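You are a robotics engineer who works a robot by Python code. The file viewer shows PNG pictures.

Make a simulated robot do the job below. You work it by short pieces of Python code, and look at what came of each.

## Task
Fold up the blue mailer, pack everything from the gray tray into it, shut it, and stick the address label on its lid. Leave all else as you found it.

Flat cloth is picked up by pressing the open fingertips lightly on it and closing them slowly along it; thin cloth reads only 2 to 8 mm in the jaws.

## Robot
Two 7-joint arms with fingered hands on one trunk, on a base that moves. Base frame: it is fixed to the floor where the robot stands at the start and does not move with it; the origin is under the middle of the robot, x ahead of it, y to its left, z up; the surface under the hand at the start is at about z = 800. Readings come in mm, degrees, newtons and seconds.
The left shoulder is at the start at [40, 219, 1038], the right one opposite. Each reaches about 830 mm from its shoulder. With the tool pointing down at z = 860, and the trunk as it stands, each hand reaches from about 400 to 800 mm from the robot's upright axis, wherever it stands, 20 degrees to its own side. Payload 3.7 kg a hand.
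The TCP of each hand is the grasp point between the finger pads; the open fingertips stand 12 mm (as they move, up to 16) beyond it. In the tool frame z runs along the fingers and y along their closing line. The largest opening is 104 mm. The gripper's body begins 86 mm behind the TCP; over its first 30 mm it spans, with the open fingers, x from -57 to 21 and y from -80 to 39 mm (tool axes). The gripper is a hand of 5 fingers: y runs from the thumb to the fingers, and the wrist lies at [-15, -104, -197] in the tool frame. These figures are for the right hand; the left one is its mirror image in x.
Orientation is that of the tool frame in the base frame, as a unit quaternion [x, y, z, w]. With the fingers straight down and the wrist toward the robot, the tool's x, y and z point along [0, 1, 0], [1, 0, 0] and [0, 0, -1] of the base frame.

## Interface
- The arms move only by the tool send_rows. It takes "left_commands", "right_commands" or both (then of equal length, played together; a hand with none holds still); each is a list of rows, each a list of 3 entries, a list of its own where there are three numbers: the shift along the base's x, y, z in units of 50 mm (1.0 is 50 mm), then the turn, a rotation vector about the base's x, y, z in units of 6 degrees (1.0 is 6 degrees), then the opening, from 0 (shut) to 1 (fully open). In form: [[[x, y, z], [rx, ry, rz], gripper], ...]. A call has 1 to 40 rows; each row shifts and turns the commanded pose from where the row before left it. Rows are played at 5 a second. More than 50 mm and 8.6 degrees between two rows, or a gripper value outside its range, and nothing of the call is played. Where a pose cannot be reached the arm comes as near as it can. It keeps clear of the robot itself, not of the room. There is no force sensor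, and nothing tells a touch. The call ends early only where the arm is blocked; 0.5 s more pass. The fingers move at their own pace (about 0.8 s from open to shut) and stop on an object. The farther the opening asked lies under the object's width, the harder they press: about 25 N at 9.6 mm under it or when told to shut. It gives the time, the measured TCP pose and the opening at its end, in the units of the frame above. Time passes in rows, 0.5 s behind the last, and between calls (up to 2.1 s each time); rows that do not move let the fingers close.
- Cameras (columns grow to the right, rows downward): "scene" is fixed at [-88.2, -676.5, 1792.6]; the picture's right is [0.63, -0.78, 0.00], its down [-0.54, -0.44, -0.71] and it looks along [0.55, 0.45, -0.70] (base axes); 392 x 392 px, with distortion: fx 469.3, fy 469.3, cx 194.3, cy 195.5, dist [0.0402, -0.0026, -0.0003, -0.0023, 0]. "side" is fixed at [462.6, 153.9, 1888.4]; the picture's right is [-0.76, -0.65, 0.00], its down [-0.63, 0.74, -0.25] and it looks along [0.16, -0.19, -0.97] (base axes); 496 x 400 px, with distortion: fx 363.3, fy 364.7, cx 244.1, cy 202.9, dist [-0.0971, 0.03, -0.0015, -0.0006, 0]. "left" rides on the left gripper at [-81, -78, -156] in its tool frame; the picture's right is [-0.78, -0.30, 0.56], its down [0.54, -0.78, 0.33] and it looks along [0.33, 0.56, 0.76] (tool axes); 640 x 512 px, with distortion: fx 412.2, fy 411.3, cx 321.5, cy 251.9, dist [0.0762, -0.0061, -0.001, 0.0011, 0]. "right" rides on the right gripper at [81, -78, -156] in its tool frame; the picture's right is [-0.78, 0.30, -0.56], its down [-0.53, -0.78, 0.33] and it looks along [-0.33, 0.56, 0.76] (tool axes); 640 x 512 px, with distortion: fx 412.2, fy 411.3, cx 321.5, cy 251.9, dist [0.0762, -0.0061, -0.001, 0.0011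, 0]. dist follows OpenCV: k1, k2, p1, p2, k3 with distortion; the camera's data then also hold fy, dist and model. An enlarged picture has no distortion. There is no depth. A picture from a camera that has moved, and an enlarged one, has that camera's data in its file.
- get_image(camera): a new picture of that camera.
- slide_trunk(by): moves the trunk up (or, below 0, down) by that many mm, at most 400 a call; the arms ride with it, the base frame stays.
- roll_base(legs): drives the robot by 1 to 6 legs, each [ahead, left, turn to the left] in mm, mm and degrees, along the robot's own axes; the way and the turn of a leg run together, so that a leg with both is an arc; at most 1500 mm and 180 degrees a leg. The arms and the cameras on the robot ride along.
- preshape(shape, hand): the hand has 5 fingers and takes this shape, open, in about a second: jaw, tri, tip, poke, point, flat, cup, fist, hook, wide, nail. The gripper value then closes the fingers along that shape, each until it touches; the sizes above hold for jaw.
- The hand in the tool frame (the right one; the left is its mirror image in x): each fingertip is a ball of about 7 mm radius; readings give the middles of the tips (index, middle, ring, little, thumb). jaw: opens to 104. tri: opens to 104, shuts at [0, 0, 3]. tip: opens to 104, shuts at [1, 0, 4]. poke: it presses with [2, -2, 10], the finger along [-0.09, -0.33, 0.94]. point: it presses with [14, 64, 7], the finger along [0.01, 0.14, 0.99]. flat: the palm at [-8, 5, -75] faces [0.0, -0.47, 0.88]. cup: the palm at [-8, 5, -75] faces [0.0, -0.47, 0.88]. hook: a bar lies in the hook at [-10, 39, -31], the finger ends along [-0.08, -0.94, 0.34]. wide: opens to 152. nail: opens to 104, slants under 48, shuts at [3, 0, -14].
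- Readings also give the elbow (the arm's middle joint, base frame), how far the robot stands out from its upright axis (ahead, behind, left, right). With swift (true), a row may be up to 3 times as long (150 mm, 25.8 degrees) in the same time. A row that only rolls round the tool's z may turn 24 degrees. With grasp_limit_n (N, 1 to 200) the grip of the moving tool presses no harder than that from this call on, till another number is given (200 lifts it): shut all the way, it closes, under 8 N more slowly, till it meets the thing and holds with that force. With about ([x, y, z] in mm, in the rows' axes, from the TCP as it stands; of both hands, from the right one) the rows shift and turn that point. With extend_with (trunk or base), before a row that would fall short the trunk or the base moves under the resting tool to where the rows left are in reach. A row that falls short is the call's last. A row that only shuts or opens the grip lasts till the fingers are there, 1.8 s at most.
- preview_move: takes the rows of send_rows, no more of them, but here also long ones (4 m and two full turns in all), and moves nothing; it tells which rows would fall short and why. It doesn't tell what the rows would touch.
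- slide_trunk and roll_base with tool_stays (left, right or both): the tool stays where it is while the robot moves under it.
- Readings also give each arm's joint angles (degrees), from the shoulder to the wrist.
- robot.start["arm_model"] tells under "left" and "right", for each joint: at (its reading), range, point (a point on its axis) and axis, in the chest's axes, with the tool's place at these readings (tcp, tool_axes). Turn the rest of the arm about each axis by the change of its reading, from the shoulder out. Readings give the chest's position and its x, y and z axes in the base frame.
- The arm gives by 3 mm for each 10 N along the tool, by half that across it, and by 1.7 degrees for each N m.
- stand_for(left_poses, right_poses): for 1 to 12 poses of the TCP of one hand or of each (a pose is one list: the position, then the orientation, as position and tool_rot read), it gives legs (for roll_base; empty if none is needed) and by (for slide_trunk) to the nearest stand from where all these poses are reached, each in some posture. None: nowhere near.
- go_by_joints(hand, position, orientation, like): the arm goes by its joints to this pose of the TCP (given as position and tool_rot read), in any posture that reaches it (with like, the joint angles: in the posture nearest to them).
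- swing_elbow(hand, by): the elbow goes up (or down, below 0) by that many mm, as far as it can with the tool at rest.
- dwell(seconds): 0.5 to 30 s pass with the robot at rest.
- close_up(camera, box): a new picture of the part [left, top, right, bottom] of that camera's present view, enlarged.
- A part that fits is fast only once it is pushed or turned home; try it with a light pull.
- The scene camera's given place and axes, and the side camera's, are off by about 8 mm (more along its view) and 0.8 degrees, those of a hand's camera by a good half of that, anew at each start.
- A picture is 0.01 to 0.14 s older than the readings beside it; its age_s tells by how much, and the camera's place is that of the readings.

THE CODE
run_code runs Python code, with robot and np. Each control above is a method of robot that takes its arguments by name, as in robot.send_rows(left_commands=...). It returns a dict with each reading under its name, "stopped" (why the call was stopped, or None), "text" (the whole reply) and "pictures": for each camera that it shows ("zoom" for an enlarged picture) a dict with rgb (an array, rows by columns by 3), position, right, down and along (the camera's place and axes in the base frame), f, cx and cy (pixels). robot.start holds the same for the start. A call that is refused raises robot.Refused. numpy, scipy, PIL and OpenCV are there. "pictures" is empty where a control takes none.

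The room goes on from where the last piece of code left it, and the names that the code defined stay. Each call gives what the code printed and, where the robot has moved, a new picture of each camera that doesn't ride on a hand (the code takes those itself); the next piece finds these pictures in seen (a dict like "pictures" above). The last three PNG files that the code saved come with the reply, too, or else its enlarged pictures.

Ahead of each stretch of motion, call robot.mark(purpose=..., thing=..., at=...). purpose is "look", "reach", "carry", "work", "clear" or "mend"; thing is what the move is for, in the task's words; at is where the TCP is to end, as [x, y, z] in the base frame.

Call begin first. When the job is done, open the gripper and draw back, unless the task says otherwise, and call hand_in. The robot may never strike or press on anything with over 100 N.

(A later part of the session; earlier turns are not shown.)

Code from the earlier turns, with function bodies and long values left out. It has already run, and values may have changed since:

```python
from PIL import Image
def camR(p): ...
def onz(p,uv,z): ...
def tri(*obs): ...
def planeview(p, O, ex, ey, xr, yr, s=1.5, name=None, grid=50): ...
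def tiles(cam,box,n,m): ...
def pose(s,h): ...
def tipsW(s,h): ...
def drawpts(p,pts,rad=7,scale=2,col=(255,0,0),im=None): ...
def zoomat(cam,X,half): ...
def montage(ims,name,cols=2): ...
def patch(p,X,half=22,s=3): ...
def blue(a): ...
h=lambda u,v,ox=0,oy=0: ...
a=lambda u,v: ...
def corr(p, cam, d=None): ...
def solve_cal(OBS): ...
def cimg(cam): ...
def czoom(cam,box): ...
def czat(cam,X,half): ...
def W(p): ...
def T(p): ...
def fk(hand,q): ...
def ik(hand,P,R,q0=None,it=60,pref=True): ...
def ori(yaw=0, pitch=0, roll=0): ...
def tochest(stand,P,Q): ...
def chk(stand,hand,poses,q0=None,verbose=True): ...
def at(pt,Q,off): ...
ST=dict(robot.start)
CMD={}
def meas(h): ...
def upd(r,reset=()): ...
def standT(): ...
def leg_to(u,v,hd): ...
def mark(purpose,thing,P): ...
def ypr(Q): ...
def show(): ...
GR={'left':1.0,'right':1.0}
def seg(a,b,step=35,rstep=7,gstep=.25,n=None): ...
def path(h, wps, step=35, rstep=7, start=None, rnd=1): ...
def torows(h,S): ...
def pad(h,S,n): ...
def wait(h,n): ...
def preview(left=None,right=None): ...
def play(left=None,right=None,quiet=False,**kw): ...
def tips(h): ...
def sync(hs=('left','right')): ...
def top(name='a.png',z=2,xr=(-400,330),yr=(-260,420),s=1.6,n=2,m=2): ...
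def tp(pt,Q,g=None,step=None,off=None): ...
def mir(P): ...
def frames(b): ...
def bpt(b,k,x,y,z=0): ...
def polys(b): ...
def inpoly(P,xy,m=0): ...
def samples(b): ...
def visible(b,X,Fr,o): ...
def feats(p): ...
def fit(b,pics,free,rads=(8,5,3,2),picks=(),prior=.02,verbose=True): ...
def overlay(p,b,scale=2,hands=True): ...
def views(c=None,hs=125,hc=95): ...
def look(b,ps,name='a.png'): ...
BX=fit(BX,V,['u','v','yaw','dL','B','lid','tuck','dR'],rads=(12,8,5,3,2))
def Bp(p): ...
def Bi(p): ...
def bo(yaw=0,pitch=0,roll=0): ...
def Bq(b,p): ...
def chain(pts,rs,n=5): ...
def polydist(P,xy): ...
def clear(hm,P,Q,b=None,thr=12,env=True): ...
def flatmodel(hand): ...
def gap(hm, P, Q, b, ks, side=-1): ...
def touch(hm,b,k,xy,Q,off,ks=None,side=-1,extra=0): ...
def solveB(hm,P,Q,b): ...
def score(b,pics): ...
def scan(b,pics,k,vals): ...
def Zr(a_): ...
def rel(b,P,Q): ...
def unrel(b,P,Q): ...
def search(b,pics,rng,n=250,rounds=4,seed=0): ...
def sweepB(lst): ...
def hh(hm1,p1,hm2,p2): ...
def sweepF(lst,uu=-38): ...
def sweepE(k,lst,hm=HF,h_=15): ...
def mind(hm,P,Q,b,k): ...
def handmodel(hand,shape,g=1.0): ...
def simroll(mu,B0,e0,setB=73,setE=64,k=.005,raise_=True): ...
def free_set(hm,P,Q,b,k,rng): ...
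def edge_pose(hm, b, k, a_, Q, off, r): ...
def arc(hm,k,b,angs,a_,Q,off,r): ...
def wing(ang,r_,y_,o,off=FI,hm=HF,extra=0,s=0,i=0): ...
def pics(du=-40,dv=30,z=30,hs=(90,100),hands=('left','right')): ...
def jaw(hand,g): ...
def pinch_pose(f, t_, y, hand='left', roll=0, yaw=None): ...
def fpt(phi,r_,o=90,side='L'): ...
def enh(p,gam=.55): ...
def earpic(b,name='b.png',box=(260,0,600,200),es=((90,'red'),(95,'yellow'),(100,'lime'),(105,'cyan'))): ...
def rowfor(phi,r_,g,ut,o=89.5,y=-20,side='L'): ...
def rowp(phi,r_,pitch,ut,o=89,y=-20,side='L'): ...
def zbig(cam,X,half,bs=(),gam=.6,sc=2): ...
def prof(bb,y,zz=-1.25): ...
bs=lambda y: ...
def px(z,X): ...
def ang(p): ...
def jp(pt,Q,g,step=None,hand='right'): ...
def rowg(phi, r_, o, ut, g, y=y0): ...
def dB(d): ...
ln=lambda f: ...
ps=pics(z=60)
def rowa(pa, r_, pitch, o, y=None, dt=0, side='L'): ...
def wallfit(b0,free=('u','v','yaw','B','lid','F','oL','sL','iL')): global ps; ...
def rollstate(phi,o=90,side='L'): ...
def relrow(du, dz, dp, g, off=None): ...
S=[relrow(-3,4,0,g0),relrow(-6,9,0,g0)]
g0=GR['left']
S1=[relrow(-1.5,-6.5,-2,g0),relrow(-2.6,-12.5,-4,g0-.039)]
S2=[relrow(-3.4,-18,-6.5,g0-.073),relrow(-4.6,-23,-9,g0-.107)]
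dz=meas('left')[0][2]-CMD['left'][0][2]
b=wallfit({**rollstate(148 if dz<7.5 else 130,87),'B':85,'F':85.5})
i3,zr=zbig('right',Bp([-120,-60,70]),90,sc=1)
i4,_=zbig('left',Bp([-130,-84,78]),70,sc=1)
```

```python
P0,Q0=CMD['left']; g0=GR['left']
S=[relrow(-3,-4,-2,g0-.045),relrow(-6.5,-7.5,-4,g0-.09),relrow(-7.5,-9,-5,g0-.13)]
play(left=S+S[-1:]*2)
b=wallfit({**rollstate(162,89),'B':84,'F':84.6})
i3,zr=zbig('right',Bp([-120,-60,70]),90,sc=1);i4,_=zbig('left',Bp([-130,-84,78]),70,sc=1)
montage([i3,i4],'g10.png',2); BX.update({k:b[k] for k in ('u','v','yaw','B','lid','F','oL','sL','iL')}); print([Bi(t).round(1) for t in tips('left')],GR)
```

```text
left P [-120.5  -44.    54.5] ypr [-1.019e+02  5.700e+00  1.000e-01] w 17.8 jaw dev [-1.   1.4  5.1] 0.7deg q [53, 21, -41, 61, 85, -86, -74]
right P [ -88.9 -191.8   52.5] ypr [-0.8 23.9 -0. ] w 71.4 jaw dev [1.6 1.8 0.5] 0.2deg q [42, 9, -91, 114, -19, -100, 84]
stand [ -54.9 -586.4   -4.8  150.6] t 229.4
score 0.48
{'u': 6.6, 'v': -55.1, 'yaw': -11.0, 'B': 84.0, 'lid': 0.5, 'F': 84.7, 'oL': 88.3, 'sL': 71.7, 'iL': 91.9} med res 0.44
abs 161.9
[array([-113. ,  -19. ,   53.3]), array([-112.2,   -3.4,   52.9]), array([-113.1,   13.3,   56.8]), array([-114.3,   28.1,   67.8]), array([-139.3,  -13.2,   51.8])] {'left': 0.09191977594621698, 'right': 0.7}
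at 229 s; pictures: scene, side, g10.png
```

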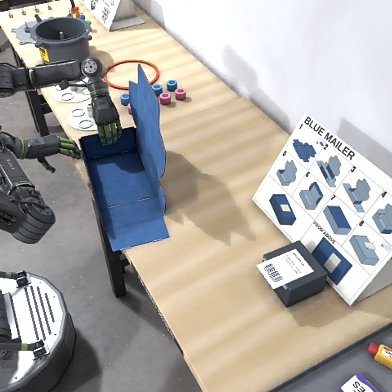

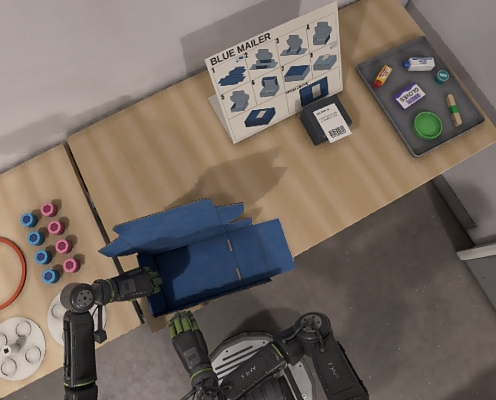

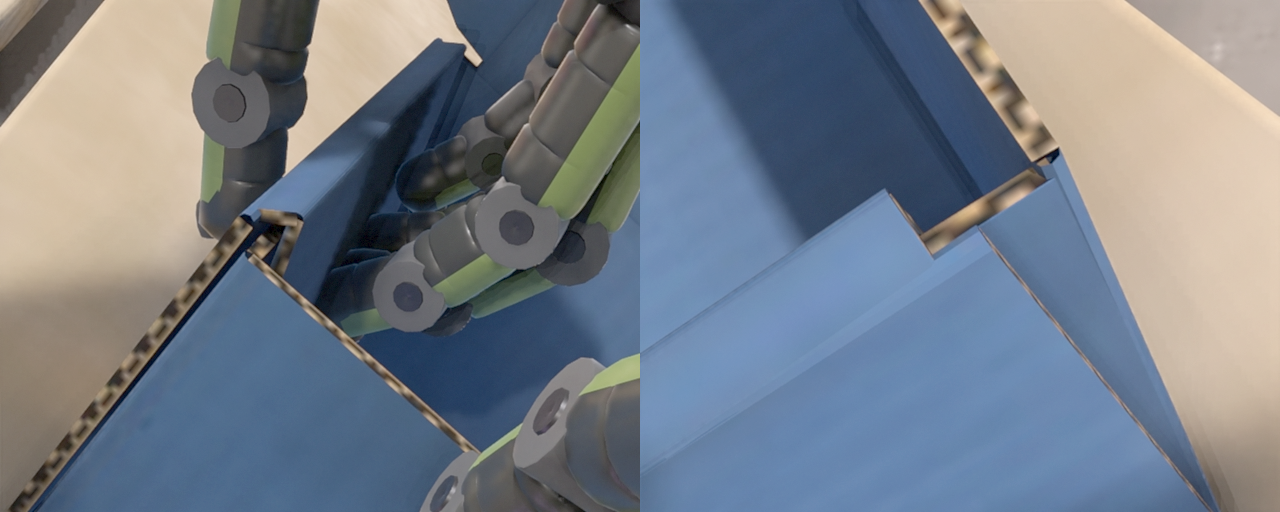

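```python
P0,Q0=CMD['left']; g0=GR['left']
S=[relrow(2.8,-3,-1,.16),relrow(3,-8,-2,.16),relrow(3,-13,-3,.16)]
S2=[relrow(3,-18,-3.5,.16),relrow(3,-22,-4,.16)]
play(left=S)
dz=meas('left')[0][2]-CMD['left'][0][2]
if dz<10: play(left=S2)
b=wallfit({**rollstate(166,89),'B':84.5,'F':85})
i3,zr=zbig('right',Bp([-120,-60,60]),110,sc=1);i4,_=zbig('scene',Bp([-110,0,35]),42,sc=1)
montage([i3,i4],'g11.png',2); BX.update({k:b[k] for k in ('u','v','yaw','B','lid','F','oL','sL','iL')}); print([Bi(t).round(1) for t in tips('left')],GR)
```

```text
left P [-118.3  -43.3   38.7] ypr [-1.015e+02  2.500e+00 -1.000e-01] w 17.5 jaw dev [1.5 2.1 1.8] 0.3deg q [52, 20, -42, 61, 82, -85, -74]
right P [ -88.3 -191.4   52.4] ypr [-0.8 23.9 -0.1] w 71.4 jaw dev [2.1 2.2 0.4] 0.2deg q [42, 9, -91, 114, -19, -100, 84]
stand [ -54.8 -586.3   -4.8  149.2] t 230.5
left P [-117.5  -44.4   31. ] ypr [-101.5    1.7    0. ] w 18.7 jaw dev [2.2 1.  2.8] 0.4deg q [52, 20, -43, 61, 81, -84, -74]
right P [ -88.3 -191.7   52.5] ypr [-0.8 23.9 -0.1] w 71.4 jaw dev [2.1 1.9 0.5] 0.2deg q [42, 9, -91, 114, -19, -100, 84]
stand [ -54.9 -586.4   -4.8  149.2] t 231.5
score 0.46
{'u': 4.4, 'v': -55.6, 'yaw': -11.1, 'B': 83.5, 'lid': 1.1, 'F': 85.8, 'oL': 88.9, 'sL': 75.4, 'iL': 90.4} med res 0.47
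abs 164.7
[array([-105.9,  -18.7,   27.5]), array([-105.9,   -1.4,   28.5]), array([-106.7,   15. ,   31.7]), array([-108.8,   30.3,   43.2]), array([-139.1,  -12. ,   27.1])] {'left': 0.16, 'right': 0.7}
at 231 s; pictures: scene, side, g11.png
```

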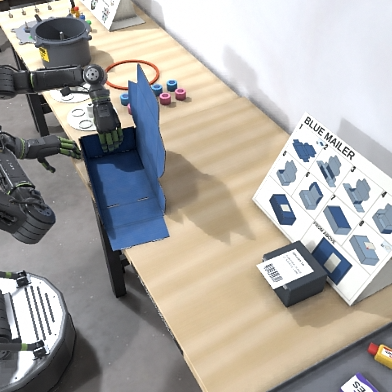

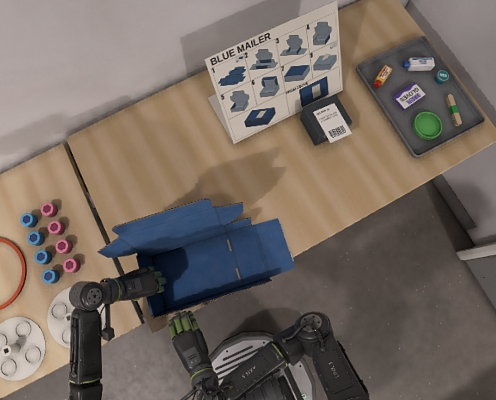

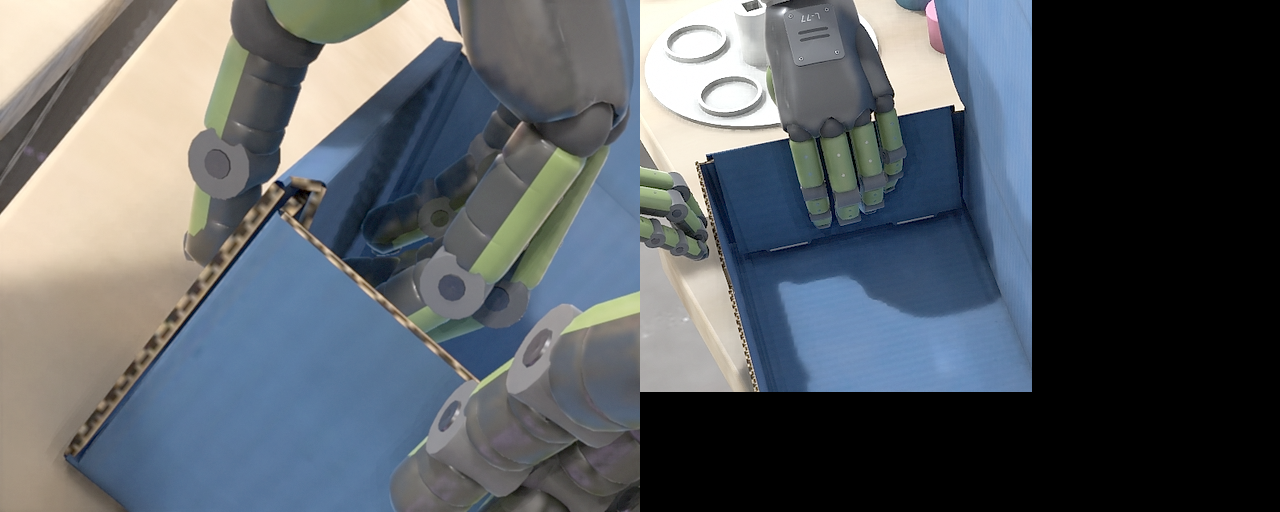

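```python
P0,Q0=CMD['left']; g0=GR['left']
S=[relrow(-3.5,0,-.5,.10),relrow(-7,0,-1,.04),relrow(-12.5,-1,-1.5,0)]
print([Bi(s_[0]).round(1) for s_ in S])
play(left=S+S[-1:]*4)
b=wallfit({**rollstate(177,90),'B':85.5,'F':86.5})
i3,zr=zbig('right',Bp([-120,-60,60]),110,sc=1);i4,_=zbig('scene',Bp([-110,0,35]),42,sc=2)
montage([i3,i4],'g12.png',2); BX.update({k:b[k] for k in ('u','v','yaw','B','lid','F','oL','sL','iL')}); print([Bi(t).round(1) for t in tips('left')],GR)
```

```text
[array([-124.2,  -13.8,   28.3]), array([-124.6,  -13.8,   28.5]), array([-128. ,  -13.8,   27.5])]
left P [-121.2  -44.4   28.5] ypr [-1.019e+02  1.000e-01 -2.000e-01] w 11.2 jaw dev [2.6 0.2 1. ] 0.7deg q [52, 20, -44, 61, 80, -84, -74]
right P [ -88.4 -191.6   52.5] ypr [-0.8 23.9 -0.1] w 71.4 jaw dev [2.  2.  0.5] 0.2deg q [42, 9, -91, 114, -19, -100, 84]
stand [ -54.8 -586.5   -4.8  149.2] t 233.0
score 0.36
{'u': 10.6, 'v': -54.0, 'yaw': -9.8, 'B': 84.6, 'lid': -0.2, 'F': 89.2, 'oL': 87.9, 'sL': 85.3, 'iL': 99.3} med res 0.55
abs 182.5
[array([-120.2,  -17.7,   25.2]), array([-120.7,   -1.2,   25.8]), array([-119.9,   13.8,   29.4]), array([-119.6,   29.1,   40.2]), array([-137.9,  -12.7,   27.4])] {'left': 0, 'right': 0.7}
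at 233 s; pictures: scene, side, g12.png
```

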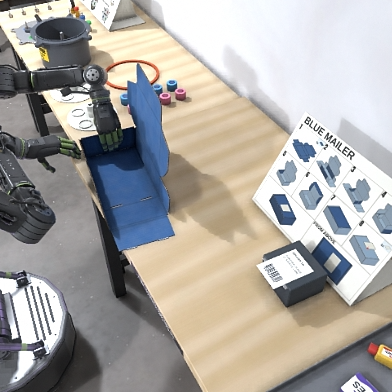

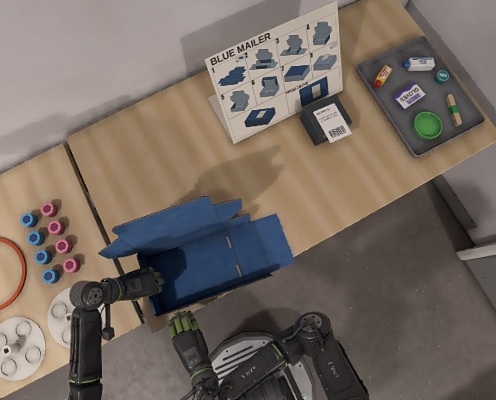

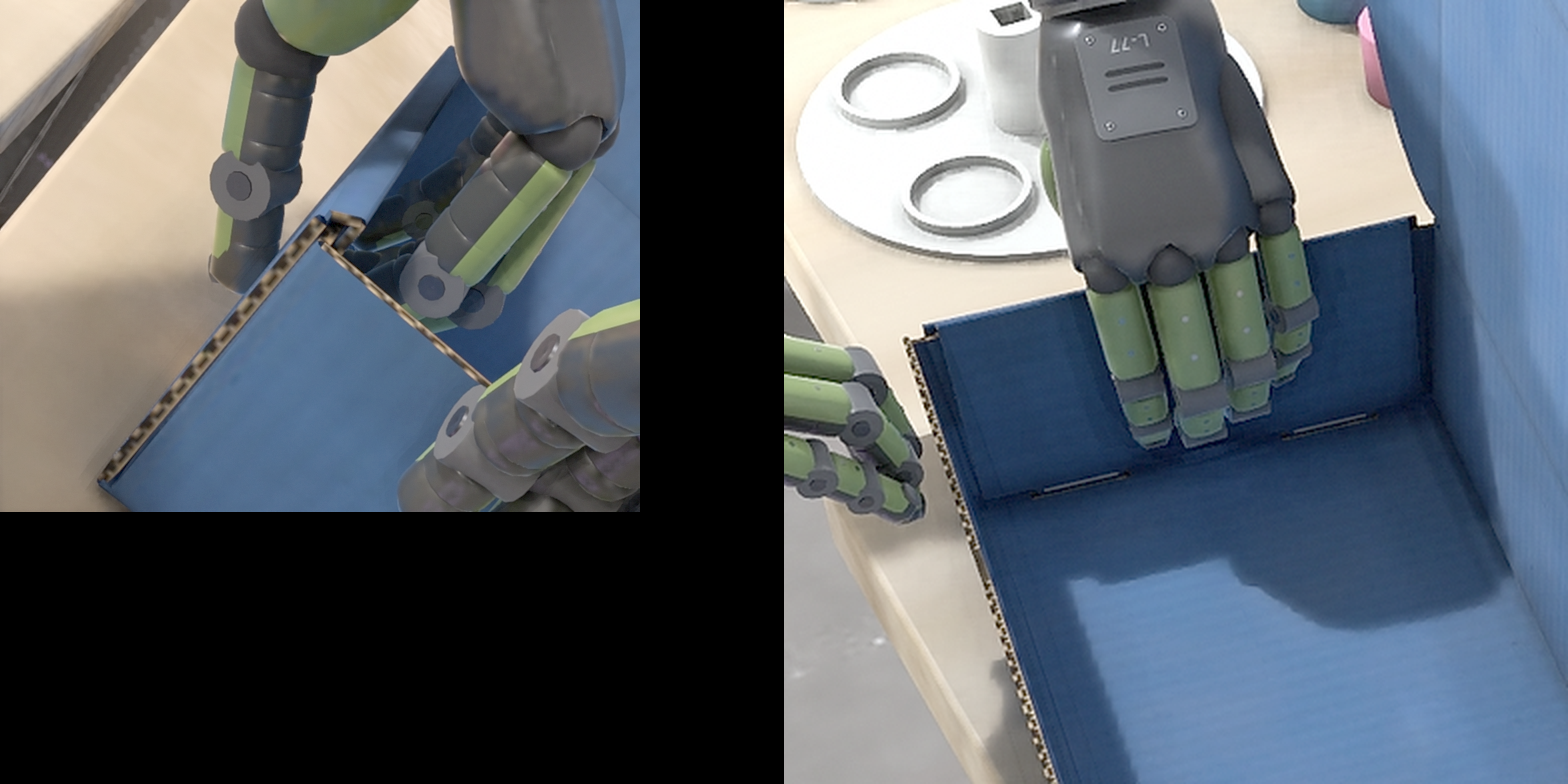

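```python
b0={**BX,'u':4.5,'v':-55.5,'yaw':-11.1,'B':84.5,'F':86,'oL':89,'sL':82,'iL':92,'lid':.5}
b=search(b0,ps,{'u':4,'v':3,'yaw':1.5,'B':2},n=150,rounds=3)
b=fit(b,ps,['u','v','yaw','z','rx','ry','B','lid','F','oL','sL'],rads=(4,3,2),prior=.05)
look(b,ps,'f9.png')
slot=lambda sy:[bpt(b,'floor',x,sy*y,1.25) for x,y in ((-127.8,27),(-124.2,27),(-124.2,62),(-127.8,62),(-127.8,27))]
i1,_=zbig('scene',Bp([-122,-45,5]),11,sc=2); i2,_=zbig('side',Bp([-122,-45,5]),11,sc=2)
i3,_=zbig('scene',Bp([-122,-45,5]),11,[(slot(-1),'red')],sc=2); i4,_=zbig('side',Bp([-122,-45,5]),11,[(slot(-1),'red')],sc=2)
montage([i1,i2,i3,i4],'g13.png',2); print(ST['left_fingertips'])
```

```text
score 0.47
{'u': 10.5, 'v': -50.8, 'yaw': -8.9, 'z': -1.0, 'rx': 0.3, 'ry': -0.2, 'B': 84.2, 'lid': 0.5, 'F': 85.8, 'oL': 88.6, 'sL': 85.5} med res 0.38
[[-4.3, 11.5, 3.3], [12.1, 10.4, 2.7], [27.1, 10.6, -1.0], [42.4, 10.4, -11.9], [0.0, -6.4, 1.1]]
at 233 s; pictures: f9.png, g13.png
```

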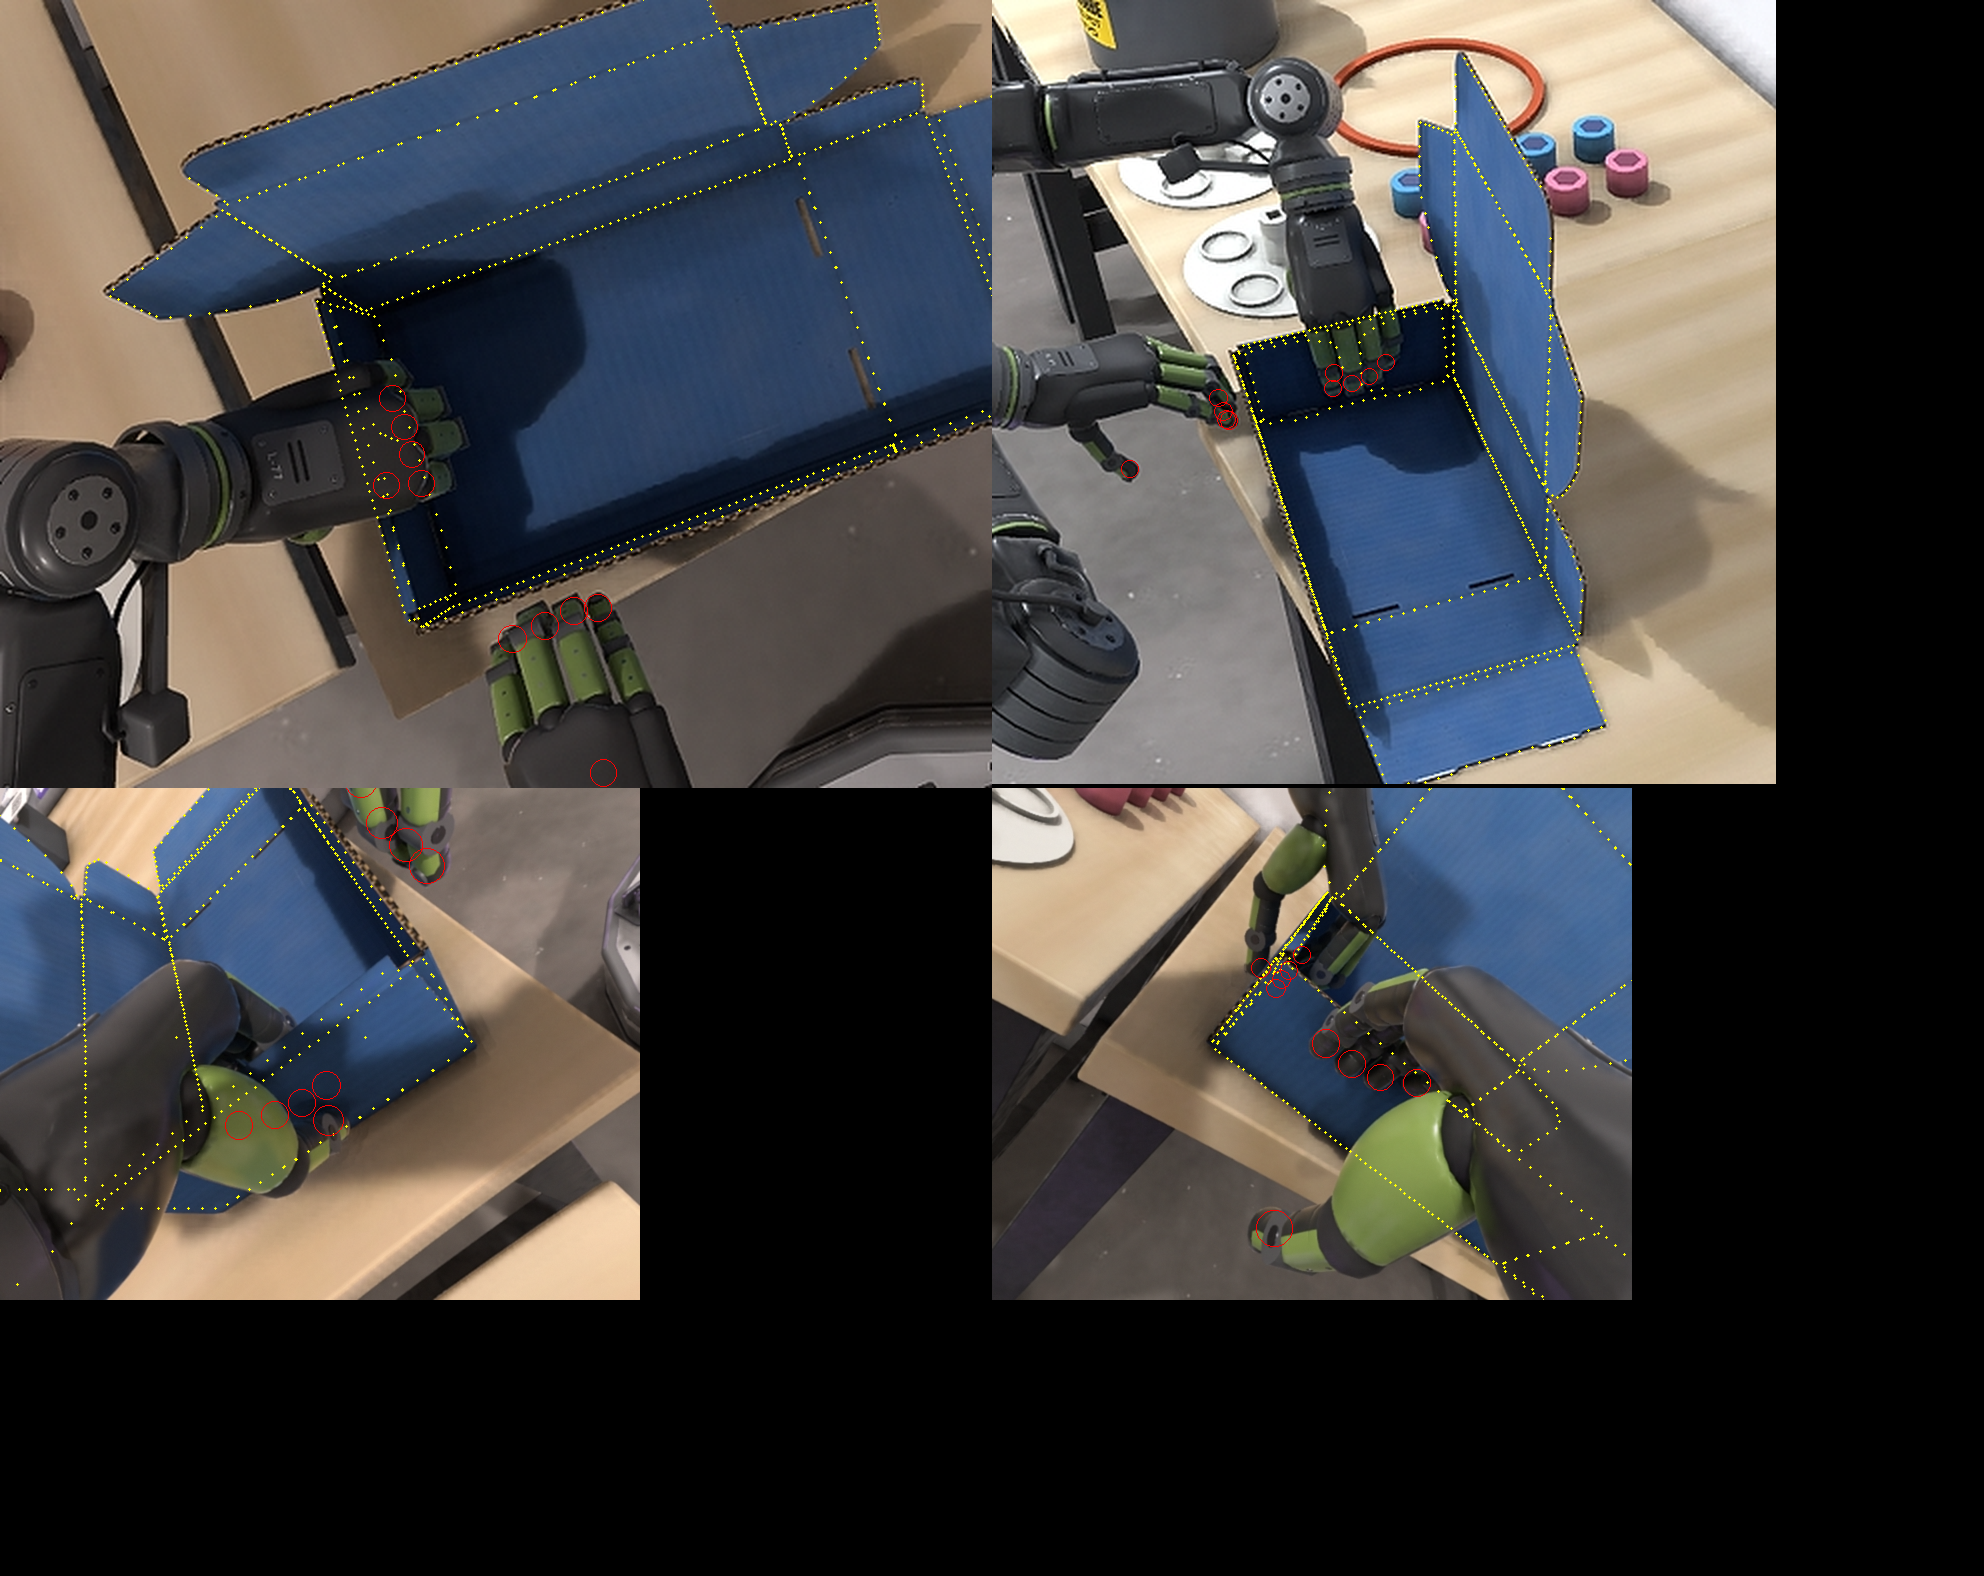

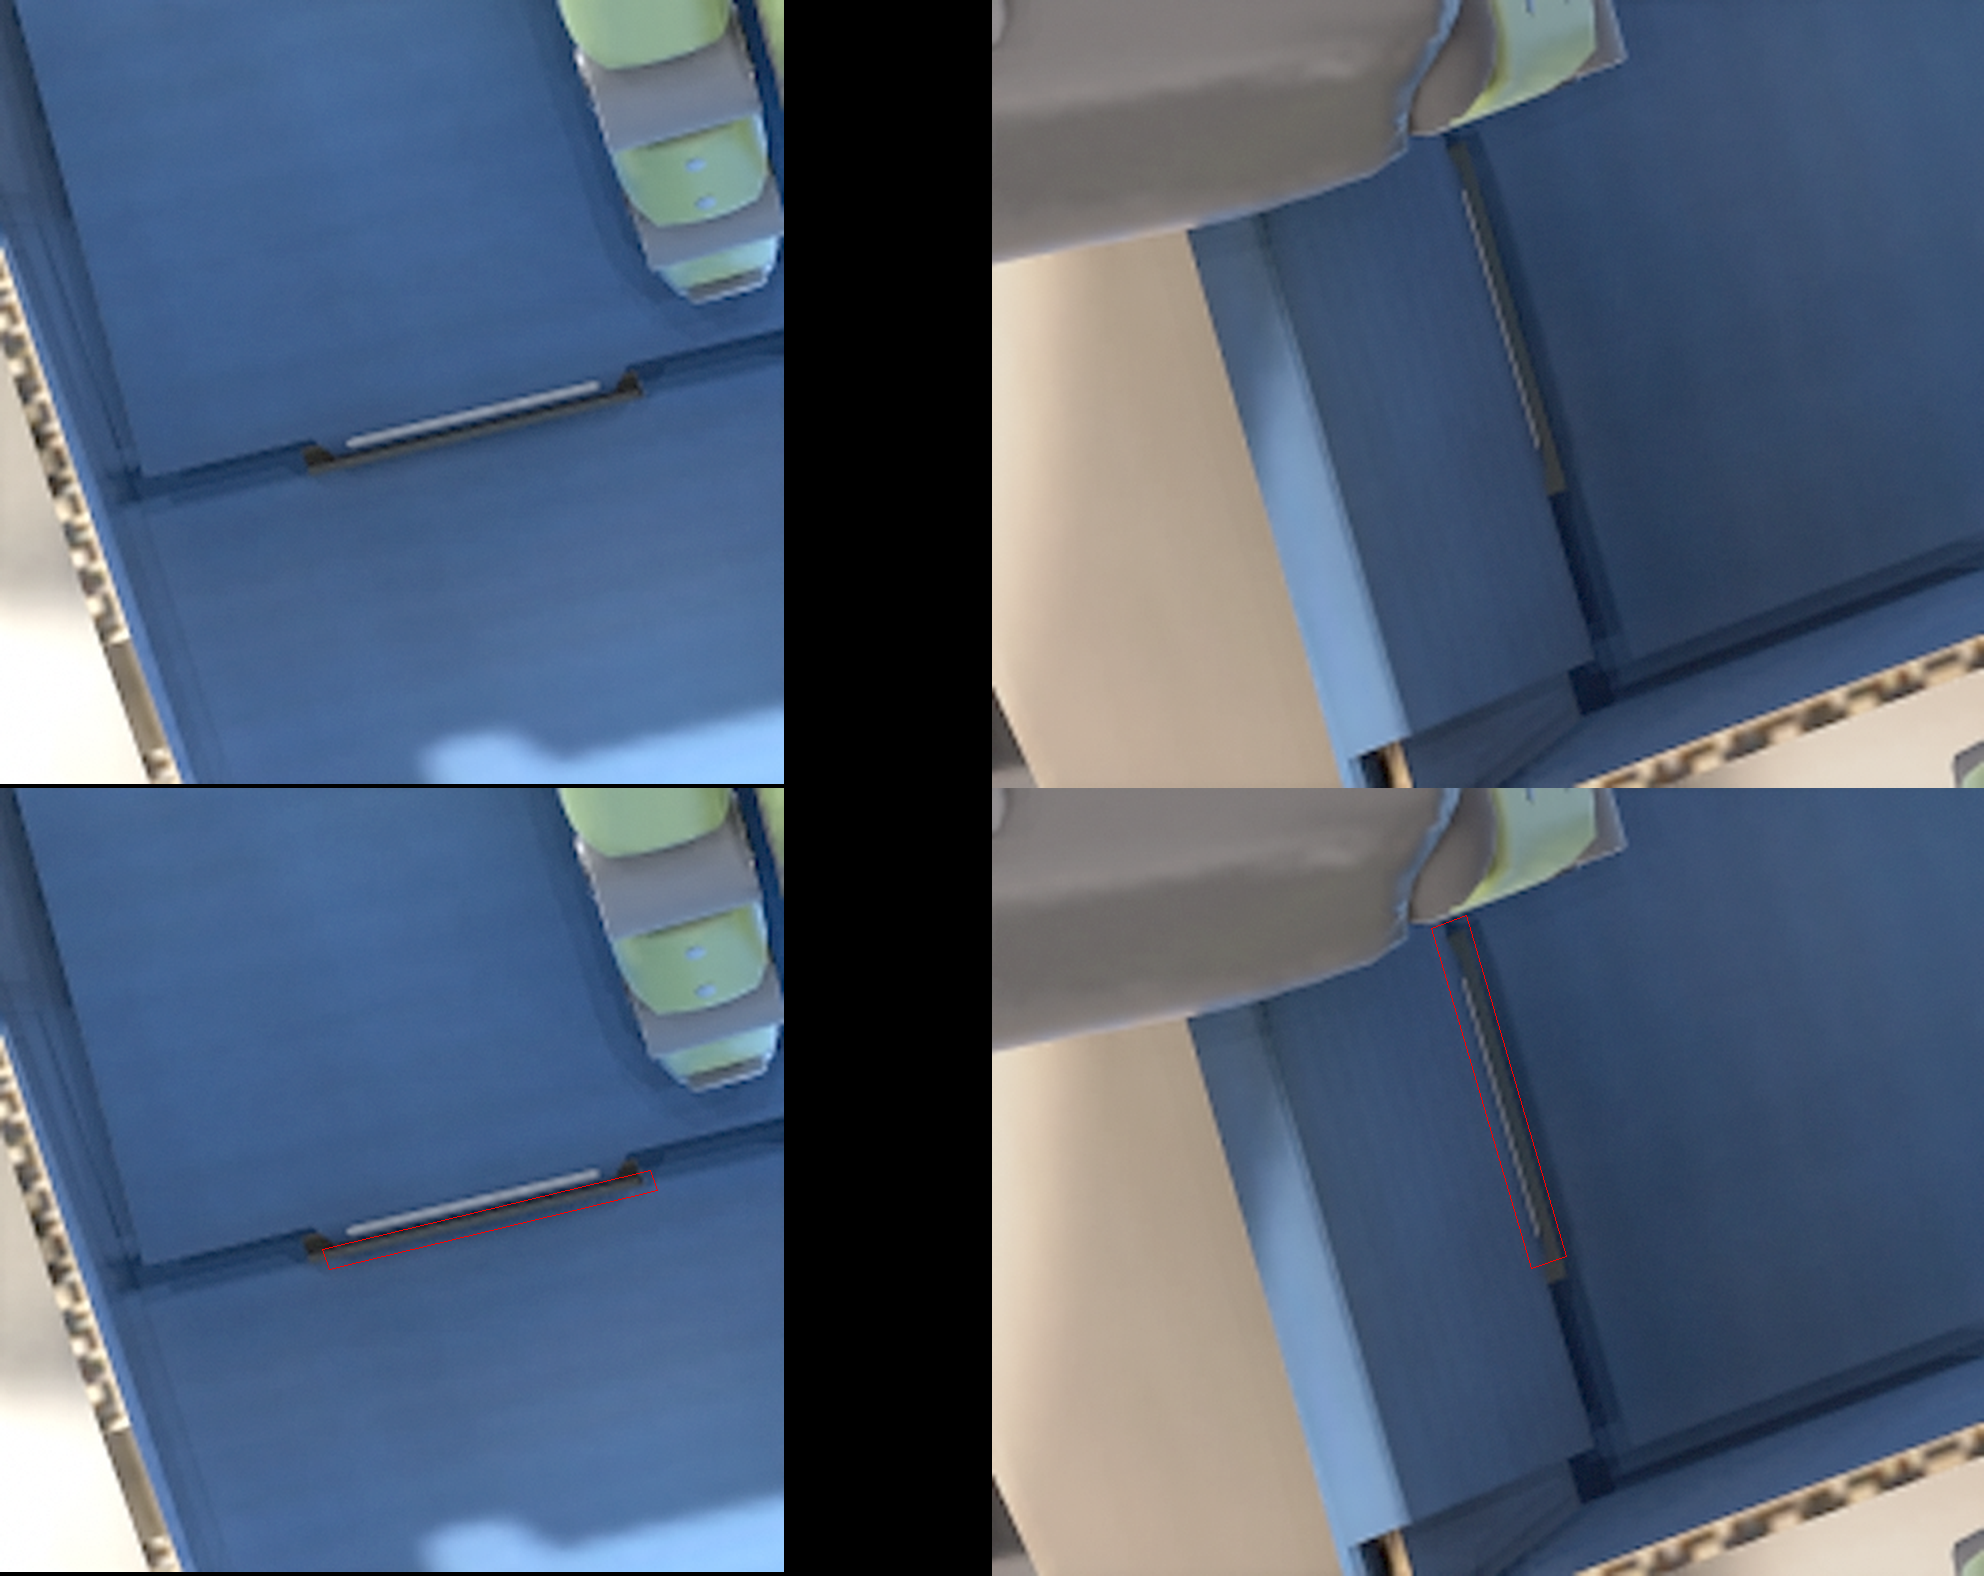

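```python
BX.update({k:b[k] for k in ('u','v','yaw','B','lid','F','oL','sL','iL')})
i1,zr=zbig('right',Bp([-128,-84,74]),45,sc=2)
print(zr['rgb'].shape)
zb=czoom('scene',[255,120,392,270])
montage([i1.crop((200,100,1100,950)),Image.fromarray(zb['rgb']).resize((980,980),Image.LANCZOS)],'g14.png',2)
```

```text
(512, 640, 3)
at 233 s; pictures: g14.png
```

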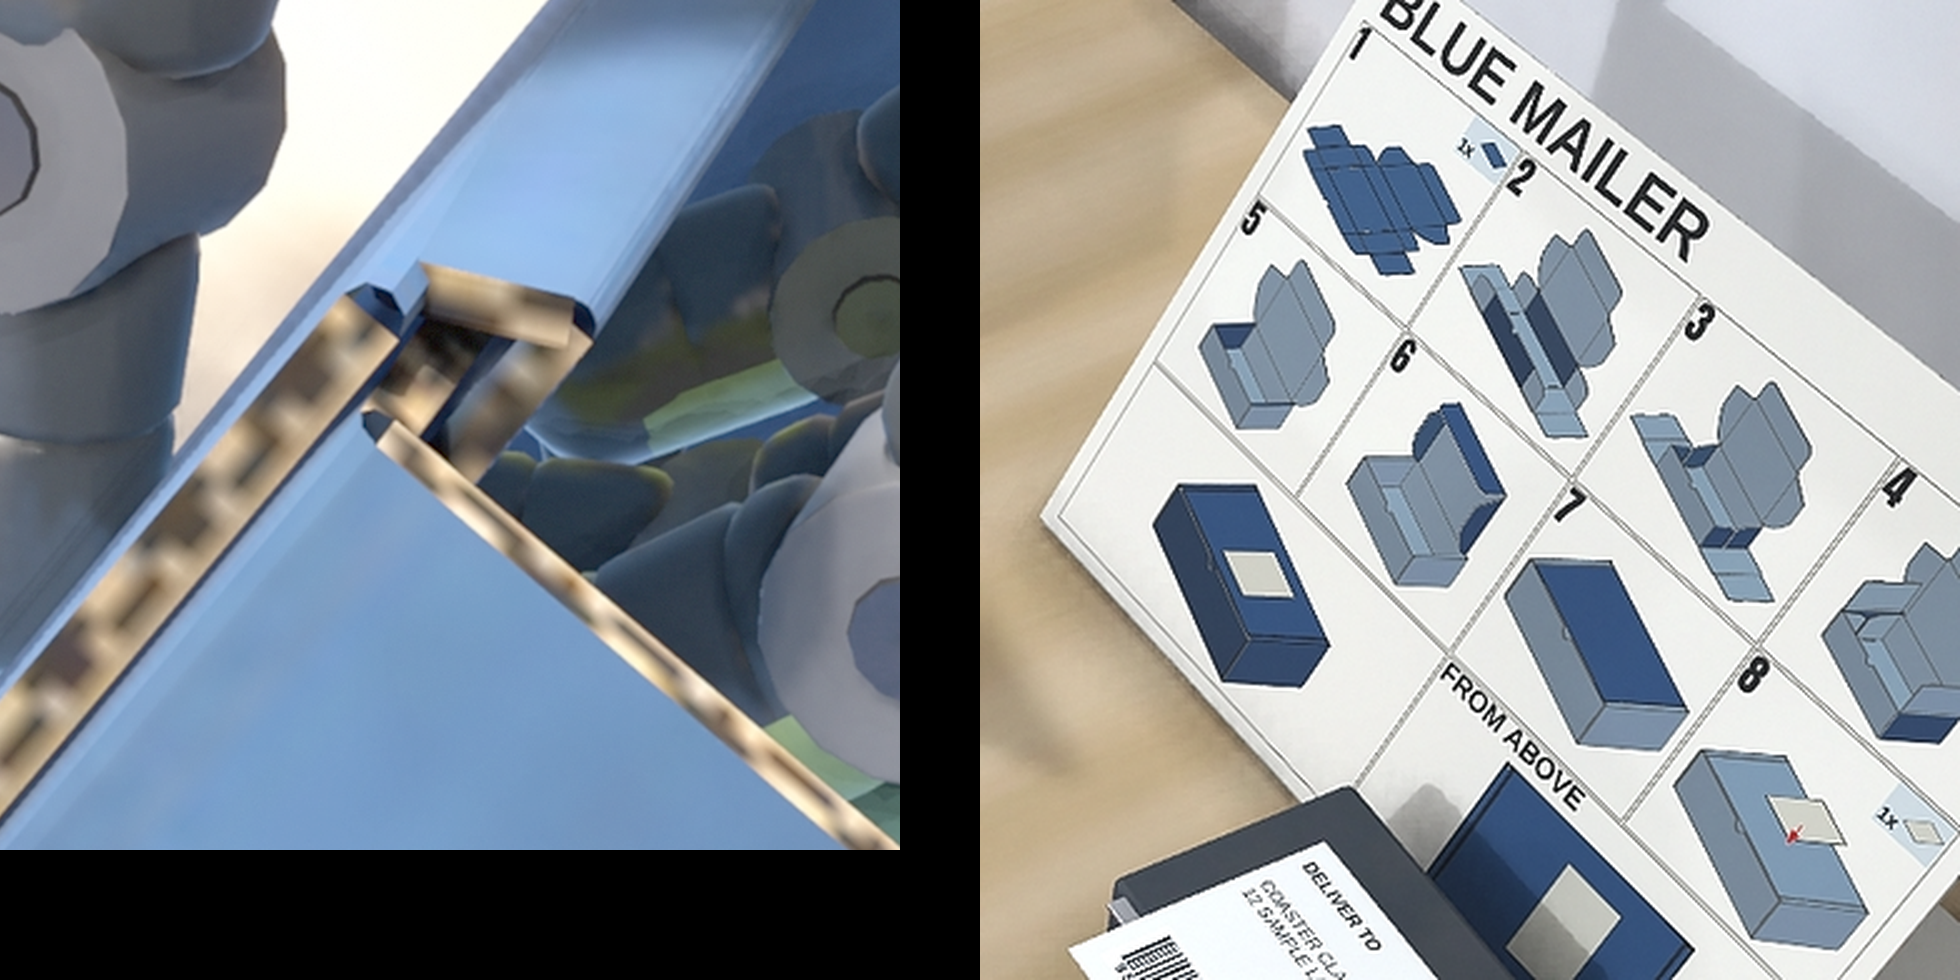

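```python
def rayT(p,uv):
    d=p['along']+p['right']*(uv[0]-p['cx'])/p['f']+p['down']*(uv[1]-p['cy'])/p['f']
    o=T(p['position']); return o,T(p['position']+d)-o
def onv(p,uv,v):
    o,d=rayT(p,uv); o2=Bi(o); d2=Bi(o+d)-o2; return o2+d2*(v-o2[1])/d2[1]
def pk(x,y): return ((x+200)/2-.5,(y+100)/2-.5)
for nm,a1,a2,v in (('strip',(423,262),(577,298),-82.5),('inner',(592,340),(482,480),-82.5),('outer',(0,700),(345,295),-86.5),('Ftop',(380,445),(860,850),-93)):
    A_,B_=onv(zr,pk(*a1),v),onv(zr,pk(*a2),v); d=B_-A_; print(nm,A_.round(1),B_.round(1),'angle from up toward +u %.1f'%np.degrees(np.arctan2(d[0],d[2])))
```

```text
strip [-134.   -82.5   79.6] [-128.7  -82.5   82.5] angle from up toward +u 60.6
inner [-127.3  -82.5   81.7] [-127.   -82.5   74.4] angle from up toward +u 177.7
outer [-135.7  -86.5   55.9] [-135.4  -86.5   78.2] angle from up toward +u 0.8
Ftop [-131.1  -93.    77.2] [-108.1  -93.    77.4] angle from up toward +u 89.7
at 233 s; pictures: none, as the robot has not moved
```

```python
P0,Q0=CMD['left']; g0=GR['left']
S=[relrow(.7,-3,-.5,0),relrow(1.2,-6,-1,0),relrow(1.5,-9,-1.5,0),relrow(1.5,-12,-1.5,0)]
mark('work','tabs of the left inner wall',S[-1][0])
play(left=S)
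i1,zr=zbig('right',Bp([-128,-84,74]),45,sc=2); i2,_=zbig('scene',Bp([-122,-45,5]),11,sc=2)
montage([i1.crop((200,100,1100,950)),i2],'g15.png',2)
```

```text
left P [-121.3  -43.6   27.1] ypr [-101.9   -1.3    0.3] w 11.5 jaw dev [ 0.9  1.3 11.4] 0.8deg q [53, 20, -44, 60, 79, -84, -74]
right P [ -89.4 -193.    51.8] ypr [-0.8 23.9 -0. ] w 71.4 jaw dev [ 1.1  0.5 -0.2] 0.2deg q [42, 10, -91, 113, -19, -100, 84]
stand [ -54.9 -586.4   -4.8  149.9] t 234.1
at 234 s; pictures: scene, side, g15.png
```

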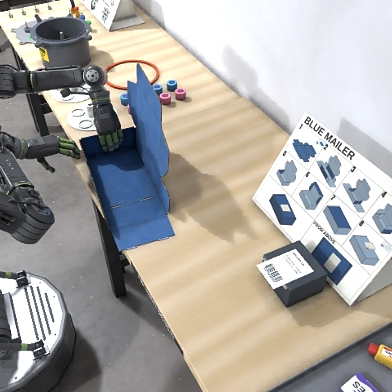

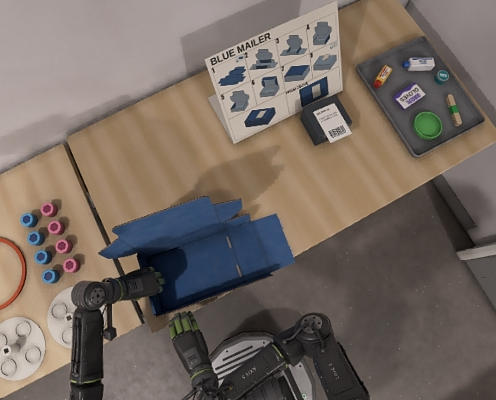

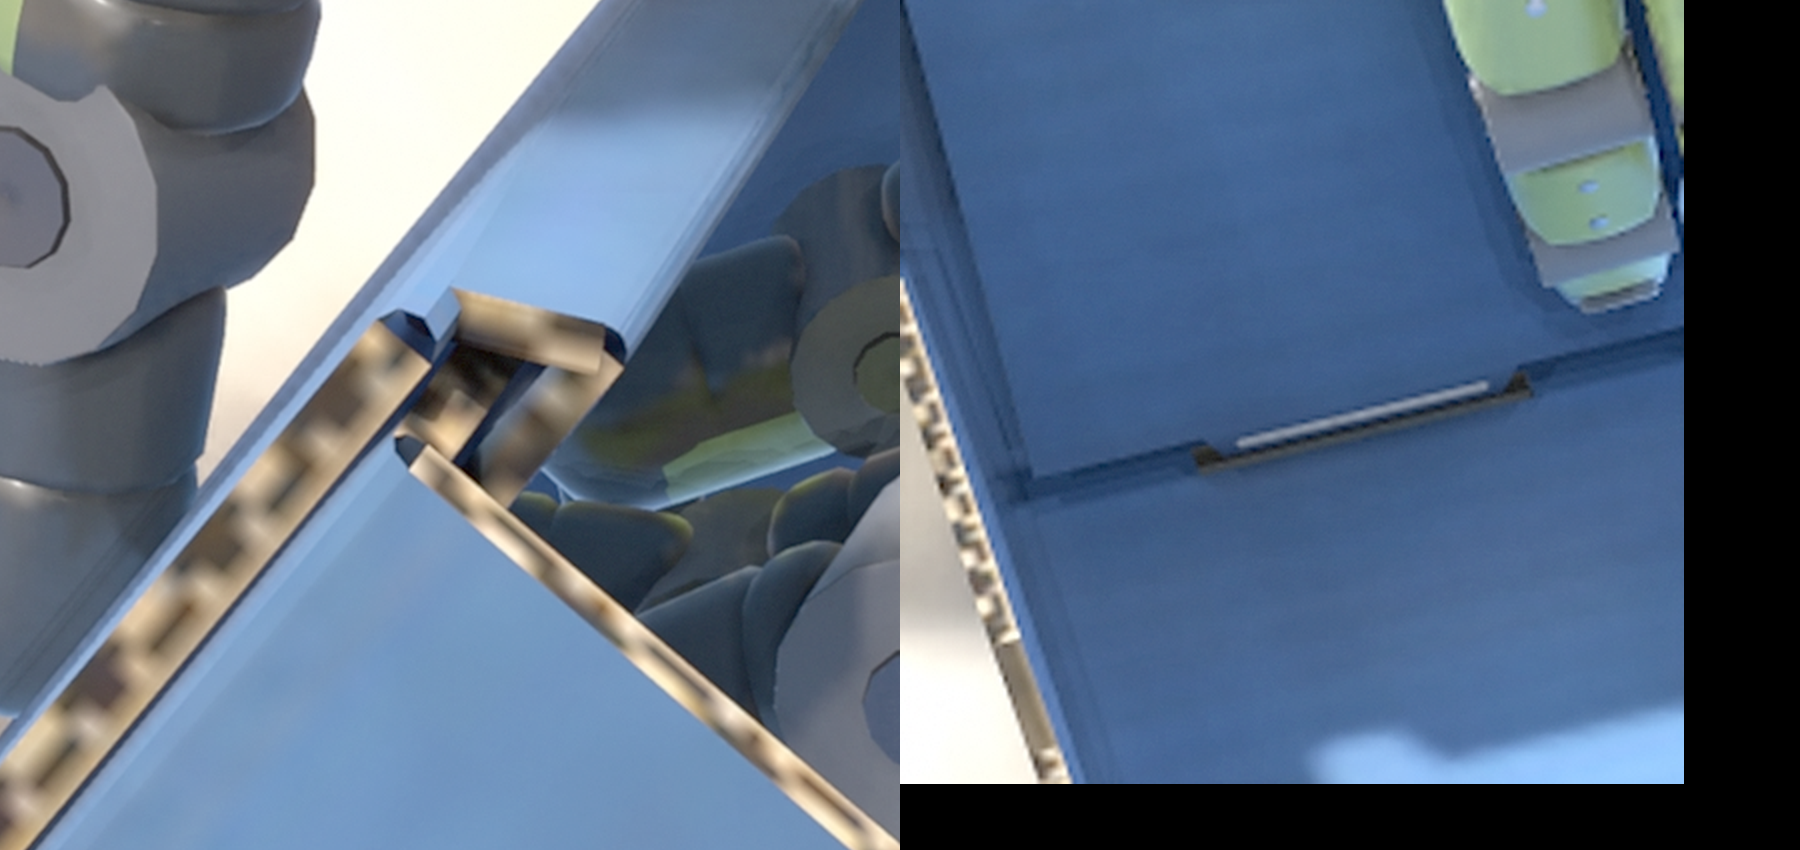

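```python
P0,Q0=CMD['left']; g0=GR['left']
S=[(P0+dB([0,0,5]),Q0,0),(P0+dB([.5,0,9.5]),Q0,.1),(P0+dB([2,0,9.5]),Q0,.16),(P0+dB([3,0,9.5]),Q0,.2)]
play(left=S+S[-1:])
i1,zr=zbig('right',Bp([-128,-84,74]),45,sc=2); i2,_=zbig('scene',Bp([-122,-45,5]),11,sc=2)
montage([i1.crop((200,100,1100,950)),i2],'g16.png',2)
```

```text
left P [-119.   -45.    25.1] ypr [-101.8   -1.6   -0.3] w 23.4 jaw dev [ 0.2  0.3 -0.1] 0.6deg q [52, 20, -45, 61, 79, -84, -72]
right P [ -88.9 -191.9   51.7] ypr [-0.8 23.9 -0.1] w 71.4 jaw dev [ 1.6  1.7 -0.3] 0.2deg q [42, 9, -91, 114, -19, -100, 84]
stand [ -54.8 -586.3   -4.9  148.7] t 235.6
at 236 s; pictures: scene, side, g16.png
```

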